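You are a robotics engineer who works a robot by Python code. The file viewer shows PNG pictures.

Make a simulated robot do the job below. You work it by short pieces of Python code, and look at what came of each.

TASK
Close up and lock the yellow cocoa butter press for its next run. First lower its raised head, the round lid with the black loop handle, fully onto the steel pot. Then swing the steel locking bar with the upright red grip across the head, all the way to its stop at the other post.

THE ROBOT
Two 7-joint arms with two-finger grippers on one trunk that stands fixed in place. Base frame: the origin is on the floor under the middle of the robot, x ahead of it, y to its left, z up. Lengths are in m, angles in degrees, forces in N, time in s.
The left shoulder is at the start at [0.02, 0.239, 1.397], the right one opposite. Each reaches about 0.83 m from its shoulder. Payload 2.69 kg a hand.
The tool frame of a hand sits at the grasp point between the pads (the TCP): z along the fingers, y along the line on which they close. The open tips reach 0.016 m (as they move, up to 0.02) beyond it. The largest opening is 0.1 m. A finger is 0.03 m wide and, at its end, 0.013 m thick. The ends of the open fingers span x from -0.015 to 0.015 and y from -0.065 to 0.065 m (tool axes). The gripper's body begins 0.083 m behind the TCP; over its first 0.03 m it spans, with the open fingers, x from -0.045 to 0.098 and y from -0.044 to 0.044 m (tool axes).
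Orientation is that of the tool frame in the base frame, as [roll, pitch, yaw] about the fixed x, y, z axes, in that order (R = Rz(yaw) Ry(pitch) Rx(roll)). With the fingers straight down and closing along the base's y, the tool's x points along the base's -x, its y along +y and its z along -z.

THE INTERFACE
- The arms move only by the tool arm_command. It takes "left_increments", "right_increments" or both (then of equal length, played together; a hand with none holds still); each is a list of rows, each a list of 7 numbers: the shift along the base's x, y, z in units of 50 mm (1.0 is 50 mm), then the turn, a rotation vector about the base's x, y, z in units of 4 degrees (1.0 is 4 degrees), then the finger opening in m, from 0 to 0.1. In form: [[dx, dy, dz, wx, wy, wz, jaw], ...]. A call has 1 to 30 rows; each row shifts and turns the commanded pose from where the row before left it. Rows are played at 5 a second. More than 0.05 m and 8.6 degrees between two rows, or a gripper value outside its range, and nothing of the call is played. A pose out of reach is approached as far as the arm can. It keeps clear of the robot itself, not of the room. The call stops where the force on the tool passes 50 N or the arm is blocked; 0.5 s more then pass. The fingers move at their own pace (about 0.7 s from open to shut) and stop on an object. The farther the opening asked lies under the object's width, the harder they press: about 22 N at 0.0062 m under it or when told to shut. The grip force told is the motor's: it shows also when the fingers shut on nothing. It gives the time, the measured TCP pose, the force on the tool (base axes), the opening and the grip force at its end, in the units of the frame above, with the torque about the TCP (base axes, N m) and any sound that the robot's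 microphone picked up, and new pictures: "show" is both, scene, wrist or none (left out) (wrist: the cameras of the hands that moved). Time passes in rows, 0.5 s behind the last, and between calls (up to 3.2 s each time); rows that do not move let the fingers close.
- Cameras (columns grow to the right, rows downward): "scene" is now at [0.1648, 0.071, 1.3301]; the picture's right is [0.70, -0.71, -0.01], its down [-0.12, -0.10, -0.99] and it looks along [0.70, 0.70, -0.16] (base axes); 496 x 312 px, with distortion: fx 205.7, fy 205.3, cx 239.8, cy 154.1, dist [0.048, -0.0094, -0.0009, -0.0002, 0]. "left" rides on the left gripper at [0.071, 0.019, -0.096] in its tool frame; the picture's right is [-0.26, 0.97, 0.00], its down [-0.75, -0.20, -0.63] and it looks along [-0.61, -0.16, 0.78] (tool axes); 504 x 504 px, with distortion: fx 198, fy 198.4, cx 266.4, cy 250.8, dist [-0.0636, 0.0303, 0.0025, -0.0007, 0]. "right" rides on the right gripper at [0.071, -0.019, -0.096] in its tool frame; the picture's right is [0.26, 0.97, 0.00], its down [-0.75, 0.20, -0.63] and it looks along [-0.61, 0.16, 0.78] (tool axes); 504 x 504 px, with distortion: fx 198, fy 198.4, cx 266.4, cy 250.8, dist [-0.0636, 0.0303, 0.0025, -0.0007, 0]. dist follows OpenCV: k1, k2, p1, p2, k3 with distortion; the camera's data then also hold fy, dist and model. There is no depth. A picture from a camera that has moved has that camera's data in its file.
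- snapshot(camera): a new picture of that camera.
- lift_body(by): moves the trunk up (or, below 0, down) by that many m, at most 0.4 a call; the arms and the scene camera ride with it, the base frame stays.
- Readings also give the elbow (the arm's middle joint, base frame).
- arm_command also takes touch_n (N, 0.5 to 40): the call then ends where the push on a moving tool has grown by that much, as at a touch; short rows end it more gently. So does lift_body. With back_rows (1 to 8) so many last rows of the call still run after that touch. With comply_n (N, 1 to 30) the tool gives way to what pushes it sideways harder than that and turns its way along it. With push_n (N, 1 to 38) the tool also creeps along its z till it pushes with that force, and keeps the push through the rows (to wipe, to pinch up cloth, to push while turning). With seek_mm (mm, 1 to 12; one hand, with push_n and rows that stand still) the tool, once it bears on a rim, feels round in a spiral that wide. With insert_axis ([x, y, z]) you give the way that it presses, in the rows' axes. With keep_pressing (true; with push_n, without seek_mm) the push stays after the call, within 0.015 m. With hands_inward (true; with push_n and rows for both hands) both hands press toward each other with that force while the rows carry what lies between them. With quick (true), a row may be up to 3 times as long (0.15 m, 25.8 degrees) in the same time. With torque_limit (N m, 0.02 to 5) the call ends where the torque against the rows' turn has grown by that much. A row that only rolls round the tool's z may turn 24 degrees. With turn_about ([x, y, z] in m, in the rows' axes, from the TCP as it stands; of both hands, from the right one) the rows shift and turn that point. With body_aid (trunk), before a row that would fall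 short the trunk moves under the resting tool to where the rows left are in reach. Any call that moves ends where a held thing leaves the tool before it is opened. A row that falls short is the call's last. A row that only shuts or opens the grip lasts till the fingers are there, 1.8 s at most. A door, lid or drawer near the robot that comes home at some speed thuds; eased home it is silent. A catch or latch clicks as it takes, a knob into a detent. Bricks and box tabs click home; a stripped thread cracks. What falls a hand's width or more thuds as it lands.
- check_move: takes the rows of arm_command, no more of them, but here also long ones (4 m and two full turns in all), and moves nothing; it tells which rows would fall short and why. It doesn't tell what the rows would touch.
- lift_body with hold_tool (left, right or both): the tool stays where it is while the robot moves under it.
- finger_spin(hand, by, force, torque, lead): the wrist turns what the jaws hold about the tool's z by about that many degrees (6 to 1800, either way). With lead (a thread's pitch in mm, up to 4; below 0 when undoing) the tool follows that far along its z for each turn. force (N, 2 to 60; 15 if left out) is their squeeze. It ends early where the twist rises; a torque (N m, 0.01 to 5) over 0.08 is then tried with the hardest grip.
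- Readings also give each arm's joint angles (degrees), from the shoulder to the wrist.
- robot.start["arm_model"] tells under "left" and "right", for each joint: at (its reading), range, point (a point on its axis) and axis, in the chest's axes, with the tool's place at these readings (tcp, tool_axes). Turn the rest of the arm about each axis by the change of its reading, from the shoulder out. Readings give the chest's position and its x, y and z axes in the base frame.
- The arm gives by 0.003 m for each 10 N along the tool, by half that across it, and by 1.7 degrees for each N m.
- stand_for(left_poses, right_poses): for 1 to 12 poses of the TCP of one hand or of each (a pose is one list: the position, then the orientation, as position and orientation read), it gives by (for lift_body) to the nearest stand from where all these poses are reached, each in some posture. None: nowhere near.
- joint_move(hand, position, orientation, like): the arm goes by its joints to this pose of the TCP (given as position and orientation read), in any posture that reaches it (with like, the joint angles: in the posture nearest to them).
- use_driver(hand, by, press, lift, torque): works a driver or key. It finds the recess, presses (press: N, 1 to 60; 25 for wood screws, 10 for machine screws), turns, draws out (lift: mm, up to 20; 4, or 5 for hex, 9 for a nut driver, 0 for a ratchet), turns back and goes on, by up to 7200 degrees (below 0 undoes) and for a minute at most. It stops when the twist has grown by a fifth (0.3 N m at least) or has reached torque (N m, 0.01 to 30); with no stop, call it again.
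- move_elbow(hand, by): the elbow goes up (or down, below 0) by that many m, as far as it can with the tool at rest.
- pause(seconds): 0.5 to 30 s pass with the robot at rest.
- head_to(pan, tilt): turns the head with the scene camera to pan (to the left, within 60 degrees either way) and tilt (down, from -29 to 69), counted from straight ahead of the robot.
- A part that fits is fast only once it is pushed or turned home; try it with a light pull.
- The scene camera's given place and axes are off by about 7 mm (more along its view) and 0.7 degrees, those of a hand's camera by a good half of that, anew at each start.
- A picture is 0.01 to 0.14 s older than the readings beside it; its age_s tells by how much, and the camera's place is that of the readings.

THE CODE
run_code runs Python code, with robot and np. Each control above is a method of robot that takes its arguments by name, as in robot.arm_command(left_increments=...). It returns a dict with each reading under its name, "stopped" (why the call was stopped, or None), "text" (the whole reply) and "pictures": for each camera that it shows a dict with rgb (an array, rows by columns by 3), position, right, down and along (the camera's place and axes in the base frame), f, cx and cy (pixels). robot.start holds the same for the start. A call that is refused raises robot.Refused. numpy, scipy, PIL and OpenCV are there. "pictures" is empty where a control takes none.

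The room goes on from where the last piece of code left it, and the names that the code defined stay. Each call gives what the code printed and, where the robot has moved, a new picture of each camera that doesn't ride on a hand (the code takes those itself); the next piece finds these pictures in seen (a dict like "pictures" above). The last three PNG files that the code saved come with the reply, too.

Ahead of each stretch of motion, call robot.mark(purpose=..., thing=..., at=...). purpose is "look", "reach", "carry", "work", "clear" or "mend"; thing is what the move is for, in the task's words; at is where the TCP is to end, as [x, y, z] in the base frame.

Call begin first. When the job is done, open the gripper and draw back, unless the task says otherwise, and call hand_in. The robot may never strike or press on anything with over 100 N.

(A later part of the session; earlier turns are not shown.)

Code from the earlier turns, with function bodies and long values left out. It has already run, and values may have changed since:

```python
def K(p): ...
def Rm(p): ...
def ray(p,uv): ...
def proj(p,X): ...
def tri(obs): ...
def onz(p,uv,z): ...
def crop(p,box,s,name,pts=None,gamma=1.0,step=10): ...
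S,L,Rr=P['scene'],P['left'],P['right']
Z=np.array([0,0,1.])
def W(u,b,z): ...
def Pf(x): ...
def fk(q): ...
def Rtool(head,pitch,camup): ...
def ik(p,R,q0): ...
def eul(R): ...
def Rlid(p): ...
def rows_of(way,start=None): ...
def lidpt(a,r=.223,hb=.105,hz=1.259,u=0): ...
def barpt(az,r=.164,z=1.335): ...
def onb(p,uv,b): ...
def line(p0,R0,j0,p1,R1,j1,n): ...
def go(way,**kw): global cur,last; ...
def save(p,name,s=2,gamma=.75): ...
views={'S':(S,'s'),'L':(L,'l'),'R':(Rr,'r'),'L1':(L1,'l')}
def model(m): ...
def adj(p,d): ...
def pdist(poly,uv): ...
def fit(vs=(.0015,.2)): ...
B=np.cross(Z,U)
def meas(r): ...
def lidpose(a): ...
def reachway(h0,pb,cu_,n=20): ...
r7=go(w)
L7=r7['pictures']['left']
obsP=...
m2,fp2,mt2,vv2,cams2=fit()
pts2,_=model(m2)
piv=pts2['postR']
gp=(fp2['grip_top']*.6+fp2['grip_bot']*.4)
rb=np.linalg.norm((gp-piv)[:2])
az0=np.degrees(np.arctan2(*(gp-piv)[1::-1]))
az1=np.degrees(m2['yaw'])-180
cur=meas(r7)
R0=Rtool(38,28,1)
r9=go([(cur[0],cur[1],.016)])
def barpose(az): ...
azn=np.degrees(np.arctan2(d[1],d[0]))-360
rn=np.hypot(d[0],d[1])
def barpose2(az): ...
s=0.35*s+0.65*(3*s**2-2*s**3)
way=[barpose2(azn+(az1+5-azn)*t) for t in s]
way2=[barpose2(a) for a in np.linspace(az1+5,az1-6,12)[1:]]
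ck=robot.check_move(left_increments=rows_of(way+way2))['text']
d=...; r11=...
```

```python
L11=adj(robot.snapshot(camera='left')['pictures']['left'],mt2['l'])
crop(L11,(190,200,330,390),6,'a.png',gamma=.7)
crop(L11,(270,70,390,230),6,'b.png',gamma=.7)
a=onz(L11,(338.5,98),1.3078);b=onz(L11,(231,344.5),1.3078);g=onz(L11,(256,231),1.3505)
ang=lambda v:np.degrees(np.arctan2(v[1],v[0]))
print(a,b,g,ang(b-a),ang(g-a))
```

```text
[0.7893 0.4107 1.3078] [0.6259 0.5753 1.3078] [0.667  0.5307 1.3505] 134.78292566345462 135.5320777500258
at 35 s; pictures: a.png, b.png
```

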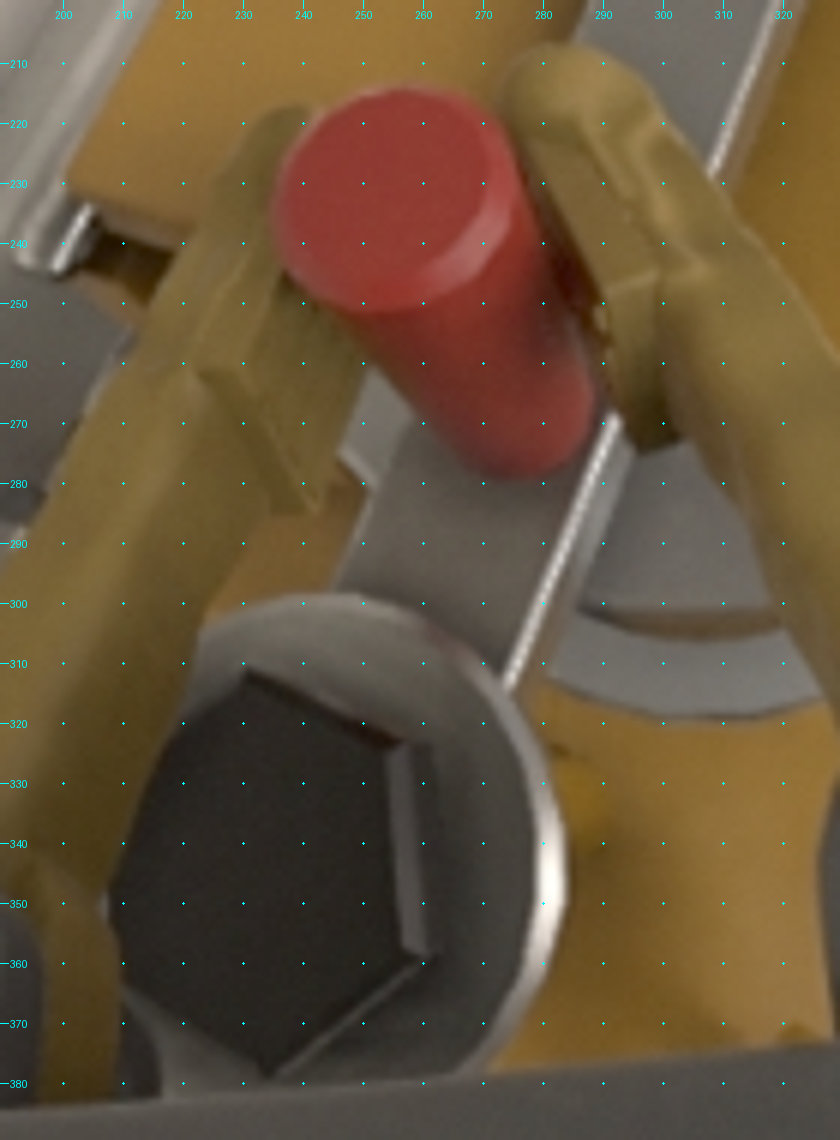

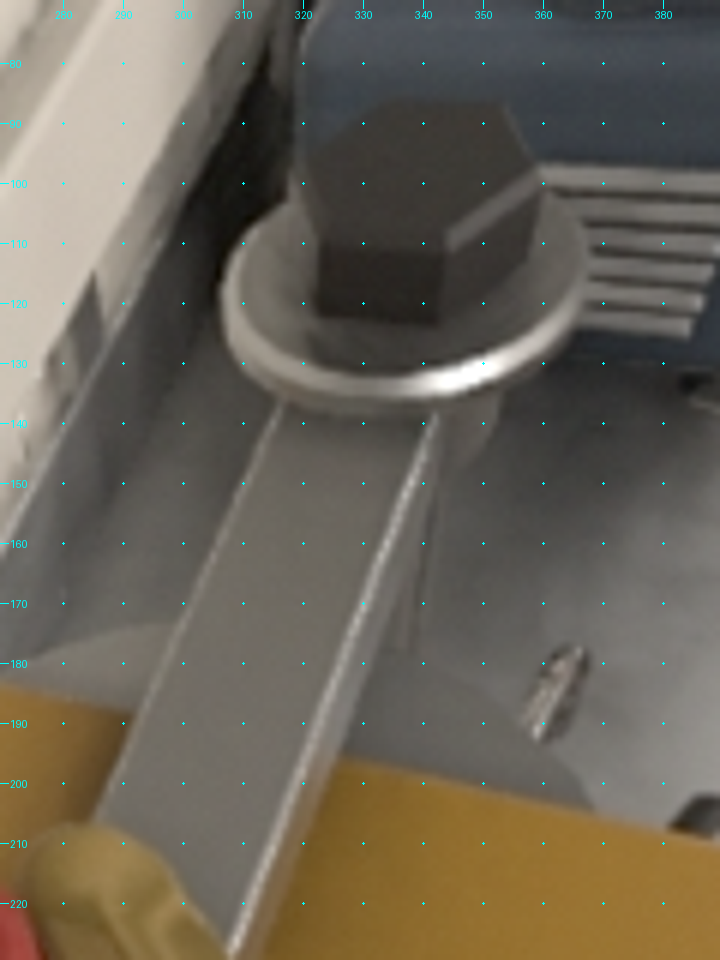

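```python
def circ(P_):
    P_=np.array(P_)[:,:2];A=np.c_[2*P_,np.ones(len(P_))];s=np.linalg.lstsq(A,(P_**2).sum(1),rcond=None)[0];return s[:2],np.sqrt(s[2]+s[:2]@s[:2])
for dz in (-.002,0,.002):
    cl,rl=circ([onz(L11,uv,1.2915+dz) for uv in [(223,305),(235,299.3),(248,298.3),(262,303),(274,315),(281.5,330),(283.8,347),(280,365),(272,377)]])
    cr,rr=circ([onz(L11,uv,1.2915+dz) for uv in [(306.2,120),(309,110),(316,103),(367.8,113),(364,103),(313,129.5),(325,134),(340,134),(355,129),(364,122)]])
    u=(cl-cr)/np.linalg.norm(cl-cr);n=np.array([u[1],-u[0]])
    f=lambda uv:np.round([(onz(L11,uv,1.287+dz)[:2]-cr)@u,(onz(L11,uv,1.287+dz)[:2]-cr)@n],4).tolist()
    print(dz,cl,rl,cr,rr,n);print([f(x) for x in [(316,137),(299.5,172),(251,283),(245.5,297)]]);print([f(x) for x in [(342,139),(308,229),(291,270),(274,314)]])
```

```text
-0.002 [0.6263 0.575 ] 0.030581245088540036 [0.7929 0.4092] 0.03056337616573552 [0.7054 0.7089]
[[0.0306, 0.0117], [0.0788, 0.0128], [0.1935, 0.0125], [0.2052, 0.012]]
[[0.029, -0.0144], [0.1348, -0.0145], [0.1727, -0.0136], [0.2083, -0.0138]]
0 [0.6261 0.5743] 0.03016191226636184 [0.7905 0.4107] 0.030144288363877877 [0.7054 0.7089]
[[0.0301, 0.0116], [0.0776, 0.0127], [0.1909, 0.0124], [0.2024, 0.0119]]
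[[0.0285, -0.0142], [0.1329, -0.0143], [0.1703, -0.0134], [0.2055, -0.0136]]
0.002 [0.626  0.5737] 0.029742579444202794 [0.7881 0.4123] 0.029725200562019806 [0.7054 0.7089]
[[0.0296, 0.0114], [0.0765, 0.0125], [0.1882, 0.0122], [0.1996, 0.0118]]
[[0.0281, -0.014], [0.131, -0.0141], [0.1679, -0.0132], [0.2026, -0.0134]]
at 35 s; pictures: none, as the robot has not moved
```

```python
cur=meas(r11);p0,Ra=cur
h=Ra[:,2].copy();h[2]=0;h/=np.linalg.norm(h)
c1=p0-.07*h+.07*Z;pe=p0-.09*h+.11*Z-.06*B
robot.mark(purpose='clear',thing='upright red grip of the steel locking bar',at=[float(v) for v in pe])
s=np.linspace(0,1,11)[1:];s=0.35*s+0.65*(3*s**2-2*s**3)
way=[((1-t)**2*p0+2*t*(1-t)*c1+t*t*pe,Ra,.06) for t in s]
ck=robot.check_move(left_increments=rows_of(way))['text'];print(ck)
if ck.startswith('every'):
    r12=go([(p0,Ra,.06)])
    r13=go(way)
    crop(adj(r13['pictures']['left'],mt2['l']),(100,100,420,380),3,'a.png',pts=[piv,pts2['postL'],barpt(az1,rb,1.3505)],gamma=.8,step=50)
    crop(r13['pictures']['scene'],(160,90,350,270),6,'b.png',gamma=.7,step=50)
    crop(S,(160,90,350,270),6,'c.png',gamma=.7,step=50)
```

```text
every row is in reach
time: 35.5
left_position: [0.671, 0.5333, 1.3242]
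left_orientation: [178.3, -62.1, -12.8]
left_force: [0.6, 0.4, 1.1]
left_mean force: [0.24, -0.59, 0.28]
left_ft_torque: [0.03, 0.02, 0.01]
left_gripper_width: 0.0605
left_grip_force: 0.1
left_joint angles: [130.8, 45.8, 4.7, 59.9, -139.4, 31.3, -90.0]
left_elbow: [0.2097, 0.4668, 1.5216]
right_position: [0.2984, 0.0109, 1.5989]
right_orientation: [-179.7, 0.0, -180.0]
right_force: [-1.1, 0.3, -0.4]
right_mean force: [-0.04, 0.12, -0.11]
right_ft_torque: [-0.01, 0.0, 0.02]
right_gripper_width: 0.1001
right_grip_force: 0.1
right_joint angles: [162.5, 3.3, 68.0, 70.0, -19.1, -105.3, 61.7]
right_elbow: [0.1274, -0.2305, 1.7017]
left joints allow a turn about the tool's z of: [90.0, -270.0]
trunk travel left (down, up): [-0.623, 0.067]
chest position: [0.0249, 0.0002, 1.3965]
chest axes: [[0.9999, 0.0, -0.0173], [0.0, 1.0, -0.0003], [0.0173, 0.0003, 0.9999]]
head pan, tilt: [44.7, 8.2]
aim [0.6715 0.5309 1.326 ] [178.2 -61.9 -12.6] press frame [-0.0544  0.0037  1.3242]
time: 38.9
left_position: [0.5405, 0.514, 1.4339]
left_orientation: [178.7, -61.9, -13.1]
left_force: [0.2, -1.0, 0.5]
left_ft_torque: [0.02, 0.05, -0.04]
left_gripper_width: 0.0605
left_grip_force: 0.1
left_joint angles: [171.0, 36.3, -26.4, 91.7, -131.9, 32.9, -94.3]
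left_elbow: [0.0867, 0.4392, 1.6406]
right_position: [0.2982, 0.0105, 1.599]
right_orientation: [-179.7, 0.0, -180.0]
right_force: [0.5, -0.4, -0.7]
right_ft_torque: [0.01, 0.01, 0.0]
right_gripper_width: 0.1001
right_grip_force: 0.0
right_joint angles: [162.5, 3.3, 68.0, 69.8, -19.1, -105.4, 61.6]
right_elbow: [0.1253, -0.2301, 1.7006]
left joints allow a turn about the tool's z of: [90.0, -280.0]
trunk travel left (down, up): [-0.623, 0.067]
chest position: [0.0235, -0.0001, 1.3959]
chest axes: [[0.9999, -0.0001, -0.017], [0.0001, 1.0, -0.0001], [0.017, 0.0001, 0.9999]]
head pan, tilt: [44.7, 8.2]
aim [0.5417 0.5115 1.436 ] [178.2 -61.9 -12.6] press frame [-0.1323 -0.1027  1.4339]
at 39 s; pictures: scene, a.png, b.png, c.png
```

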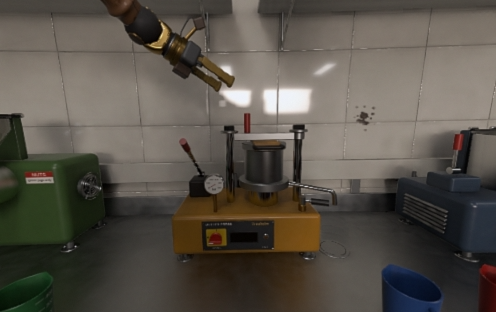

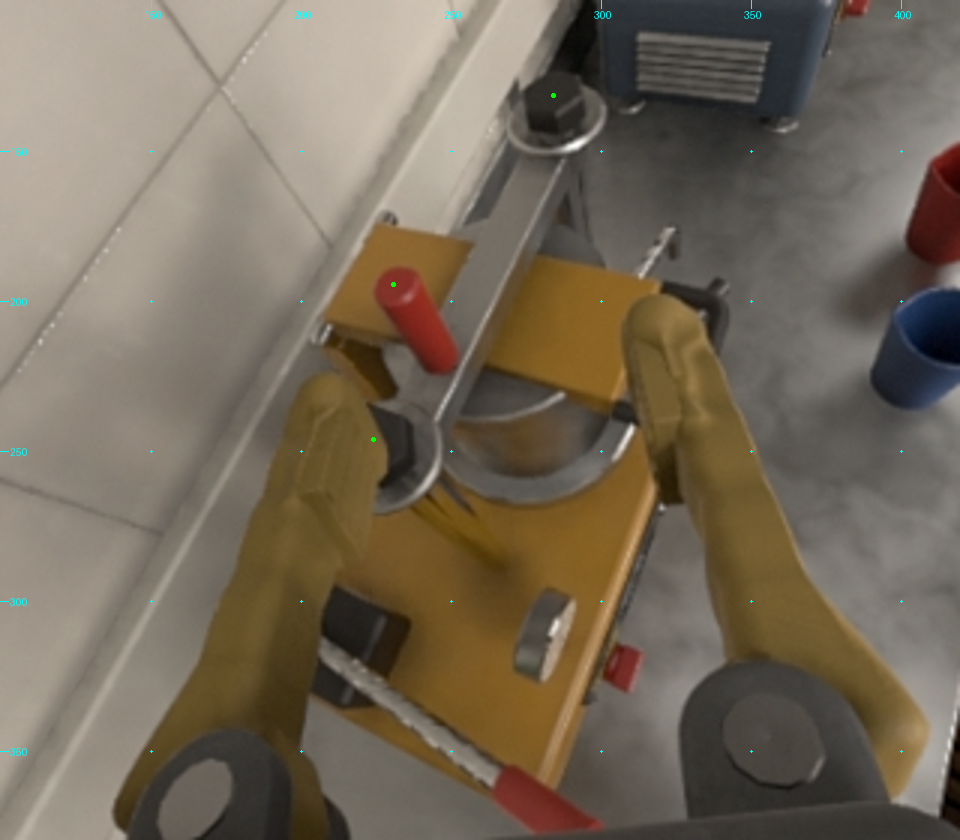

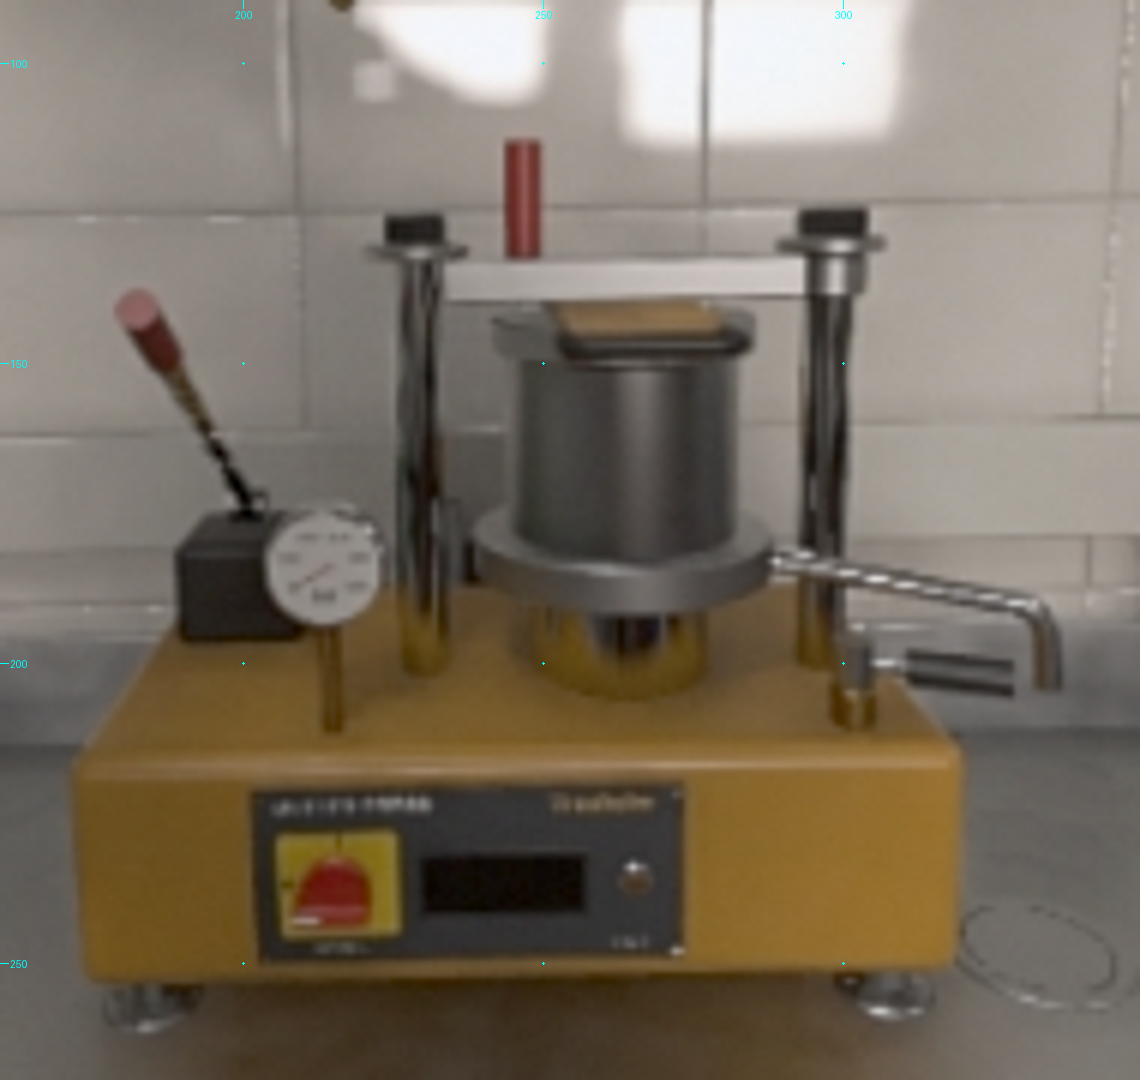

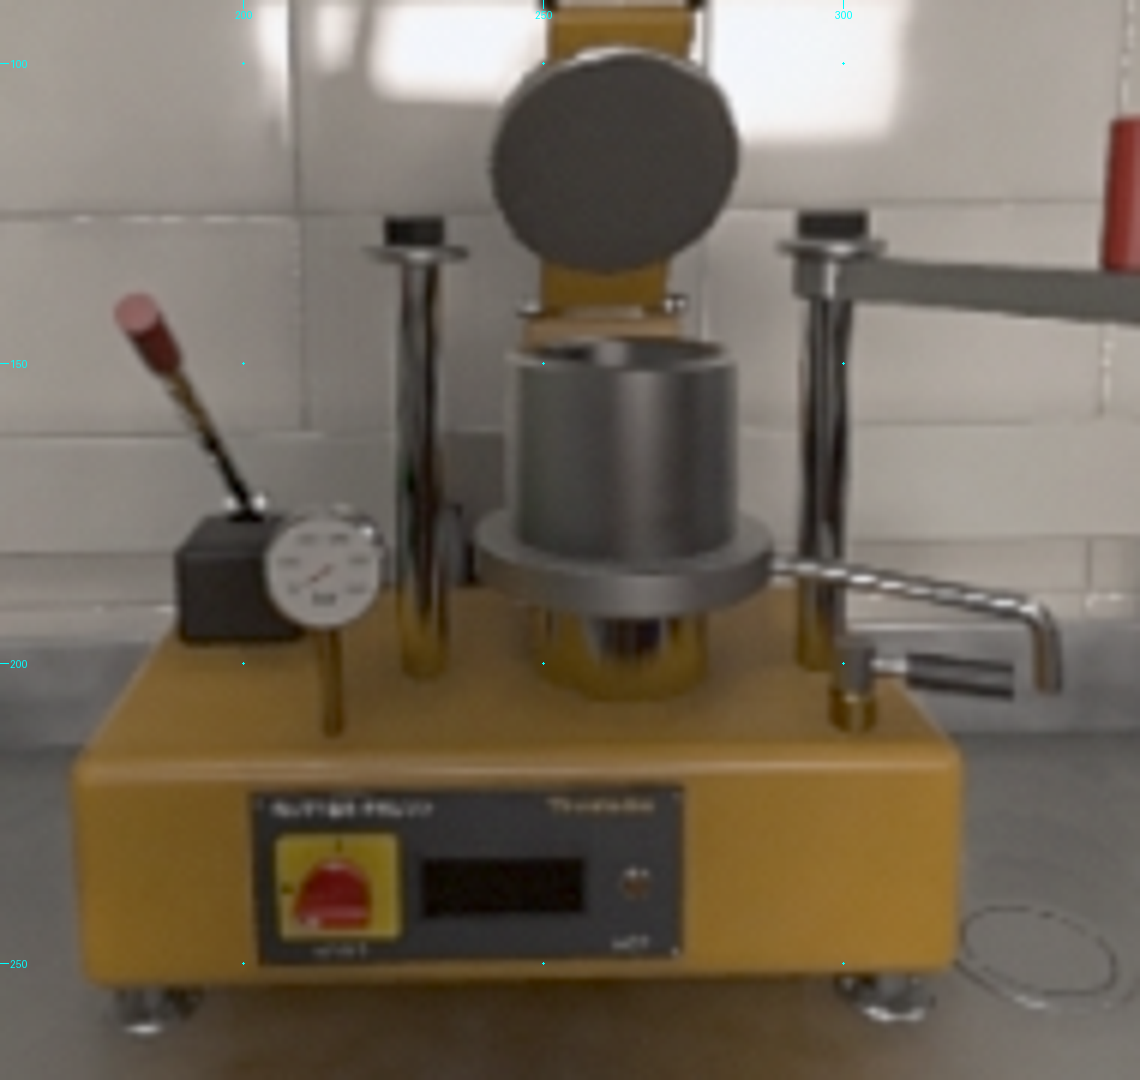

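Request:
hand_in()

```text
Handed in.
```

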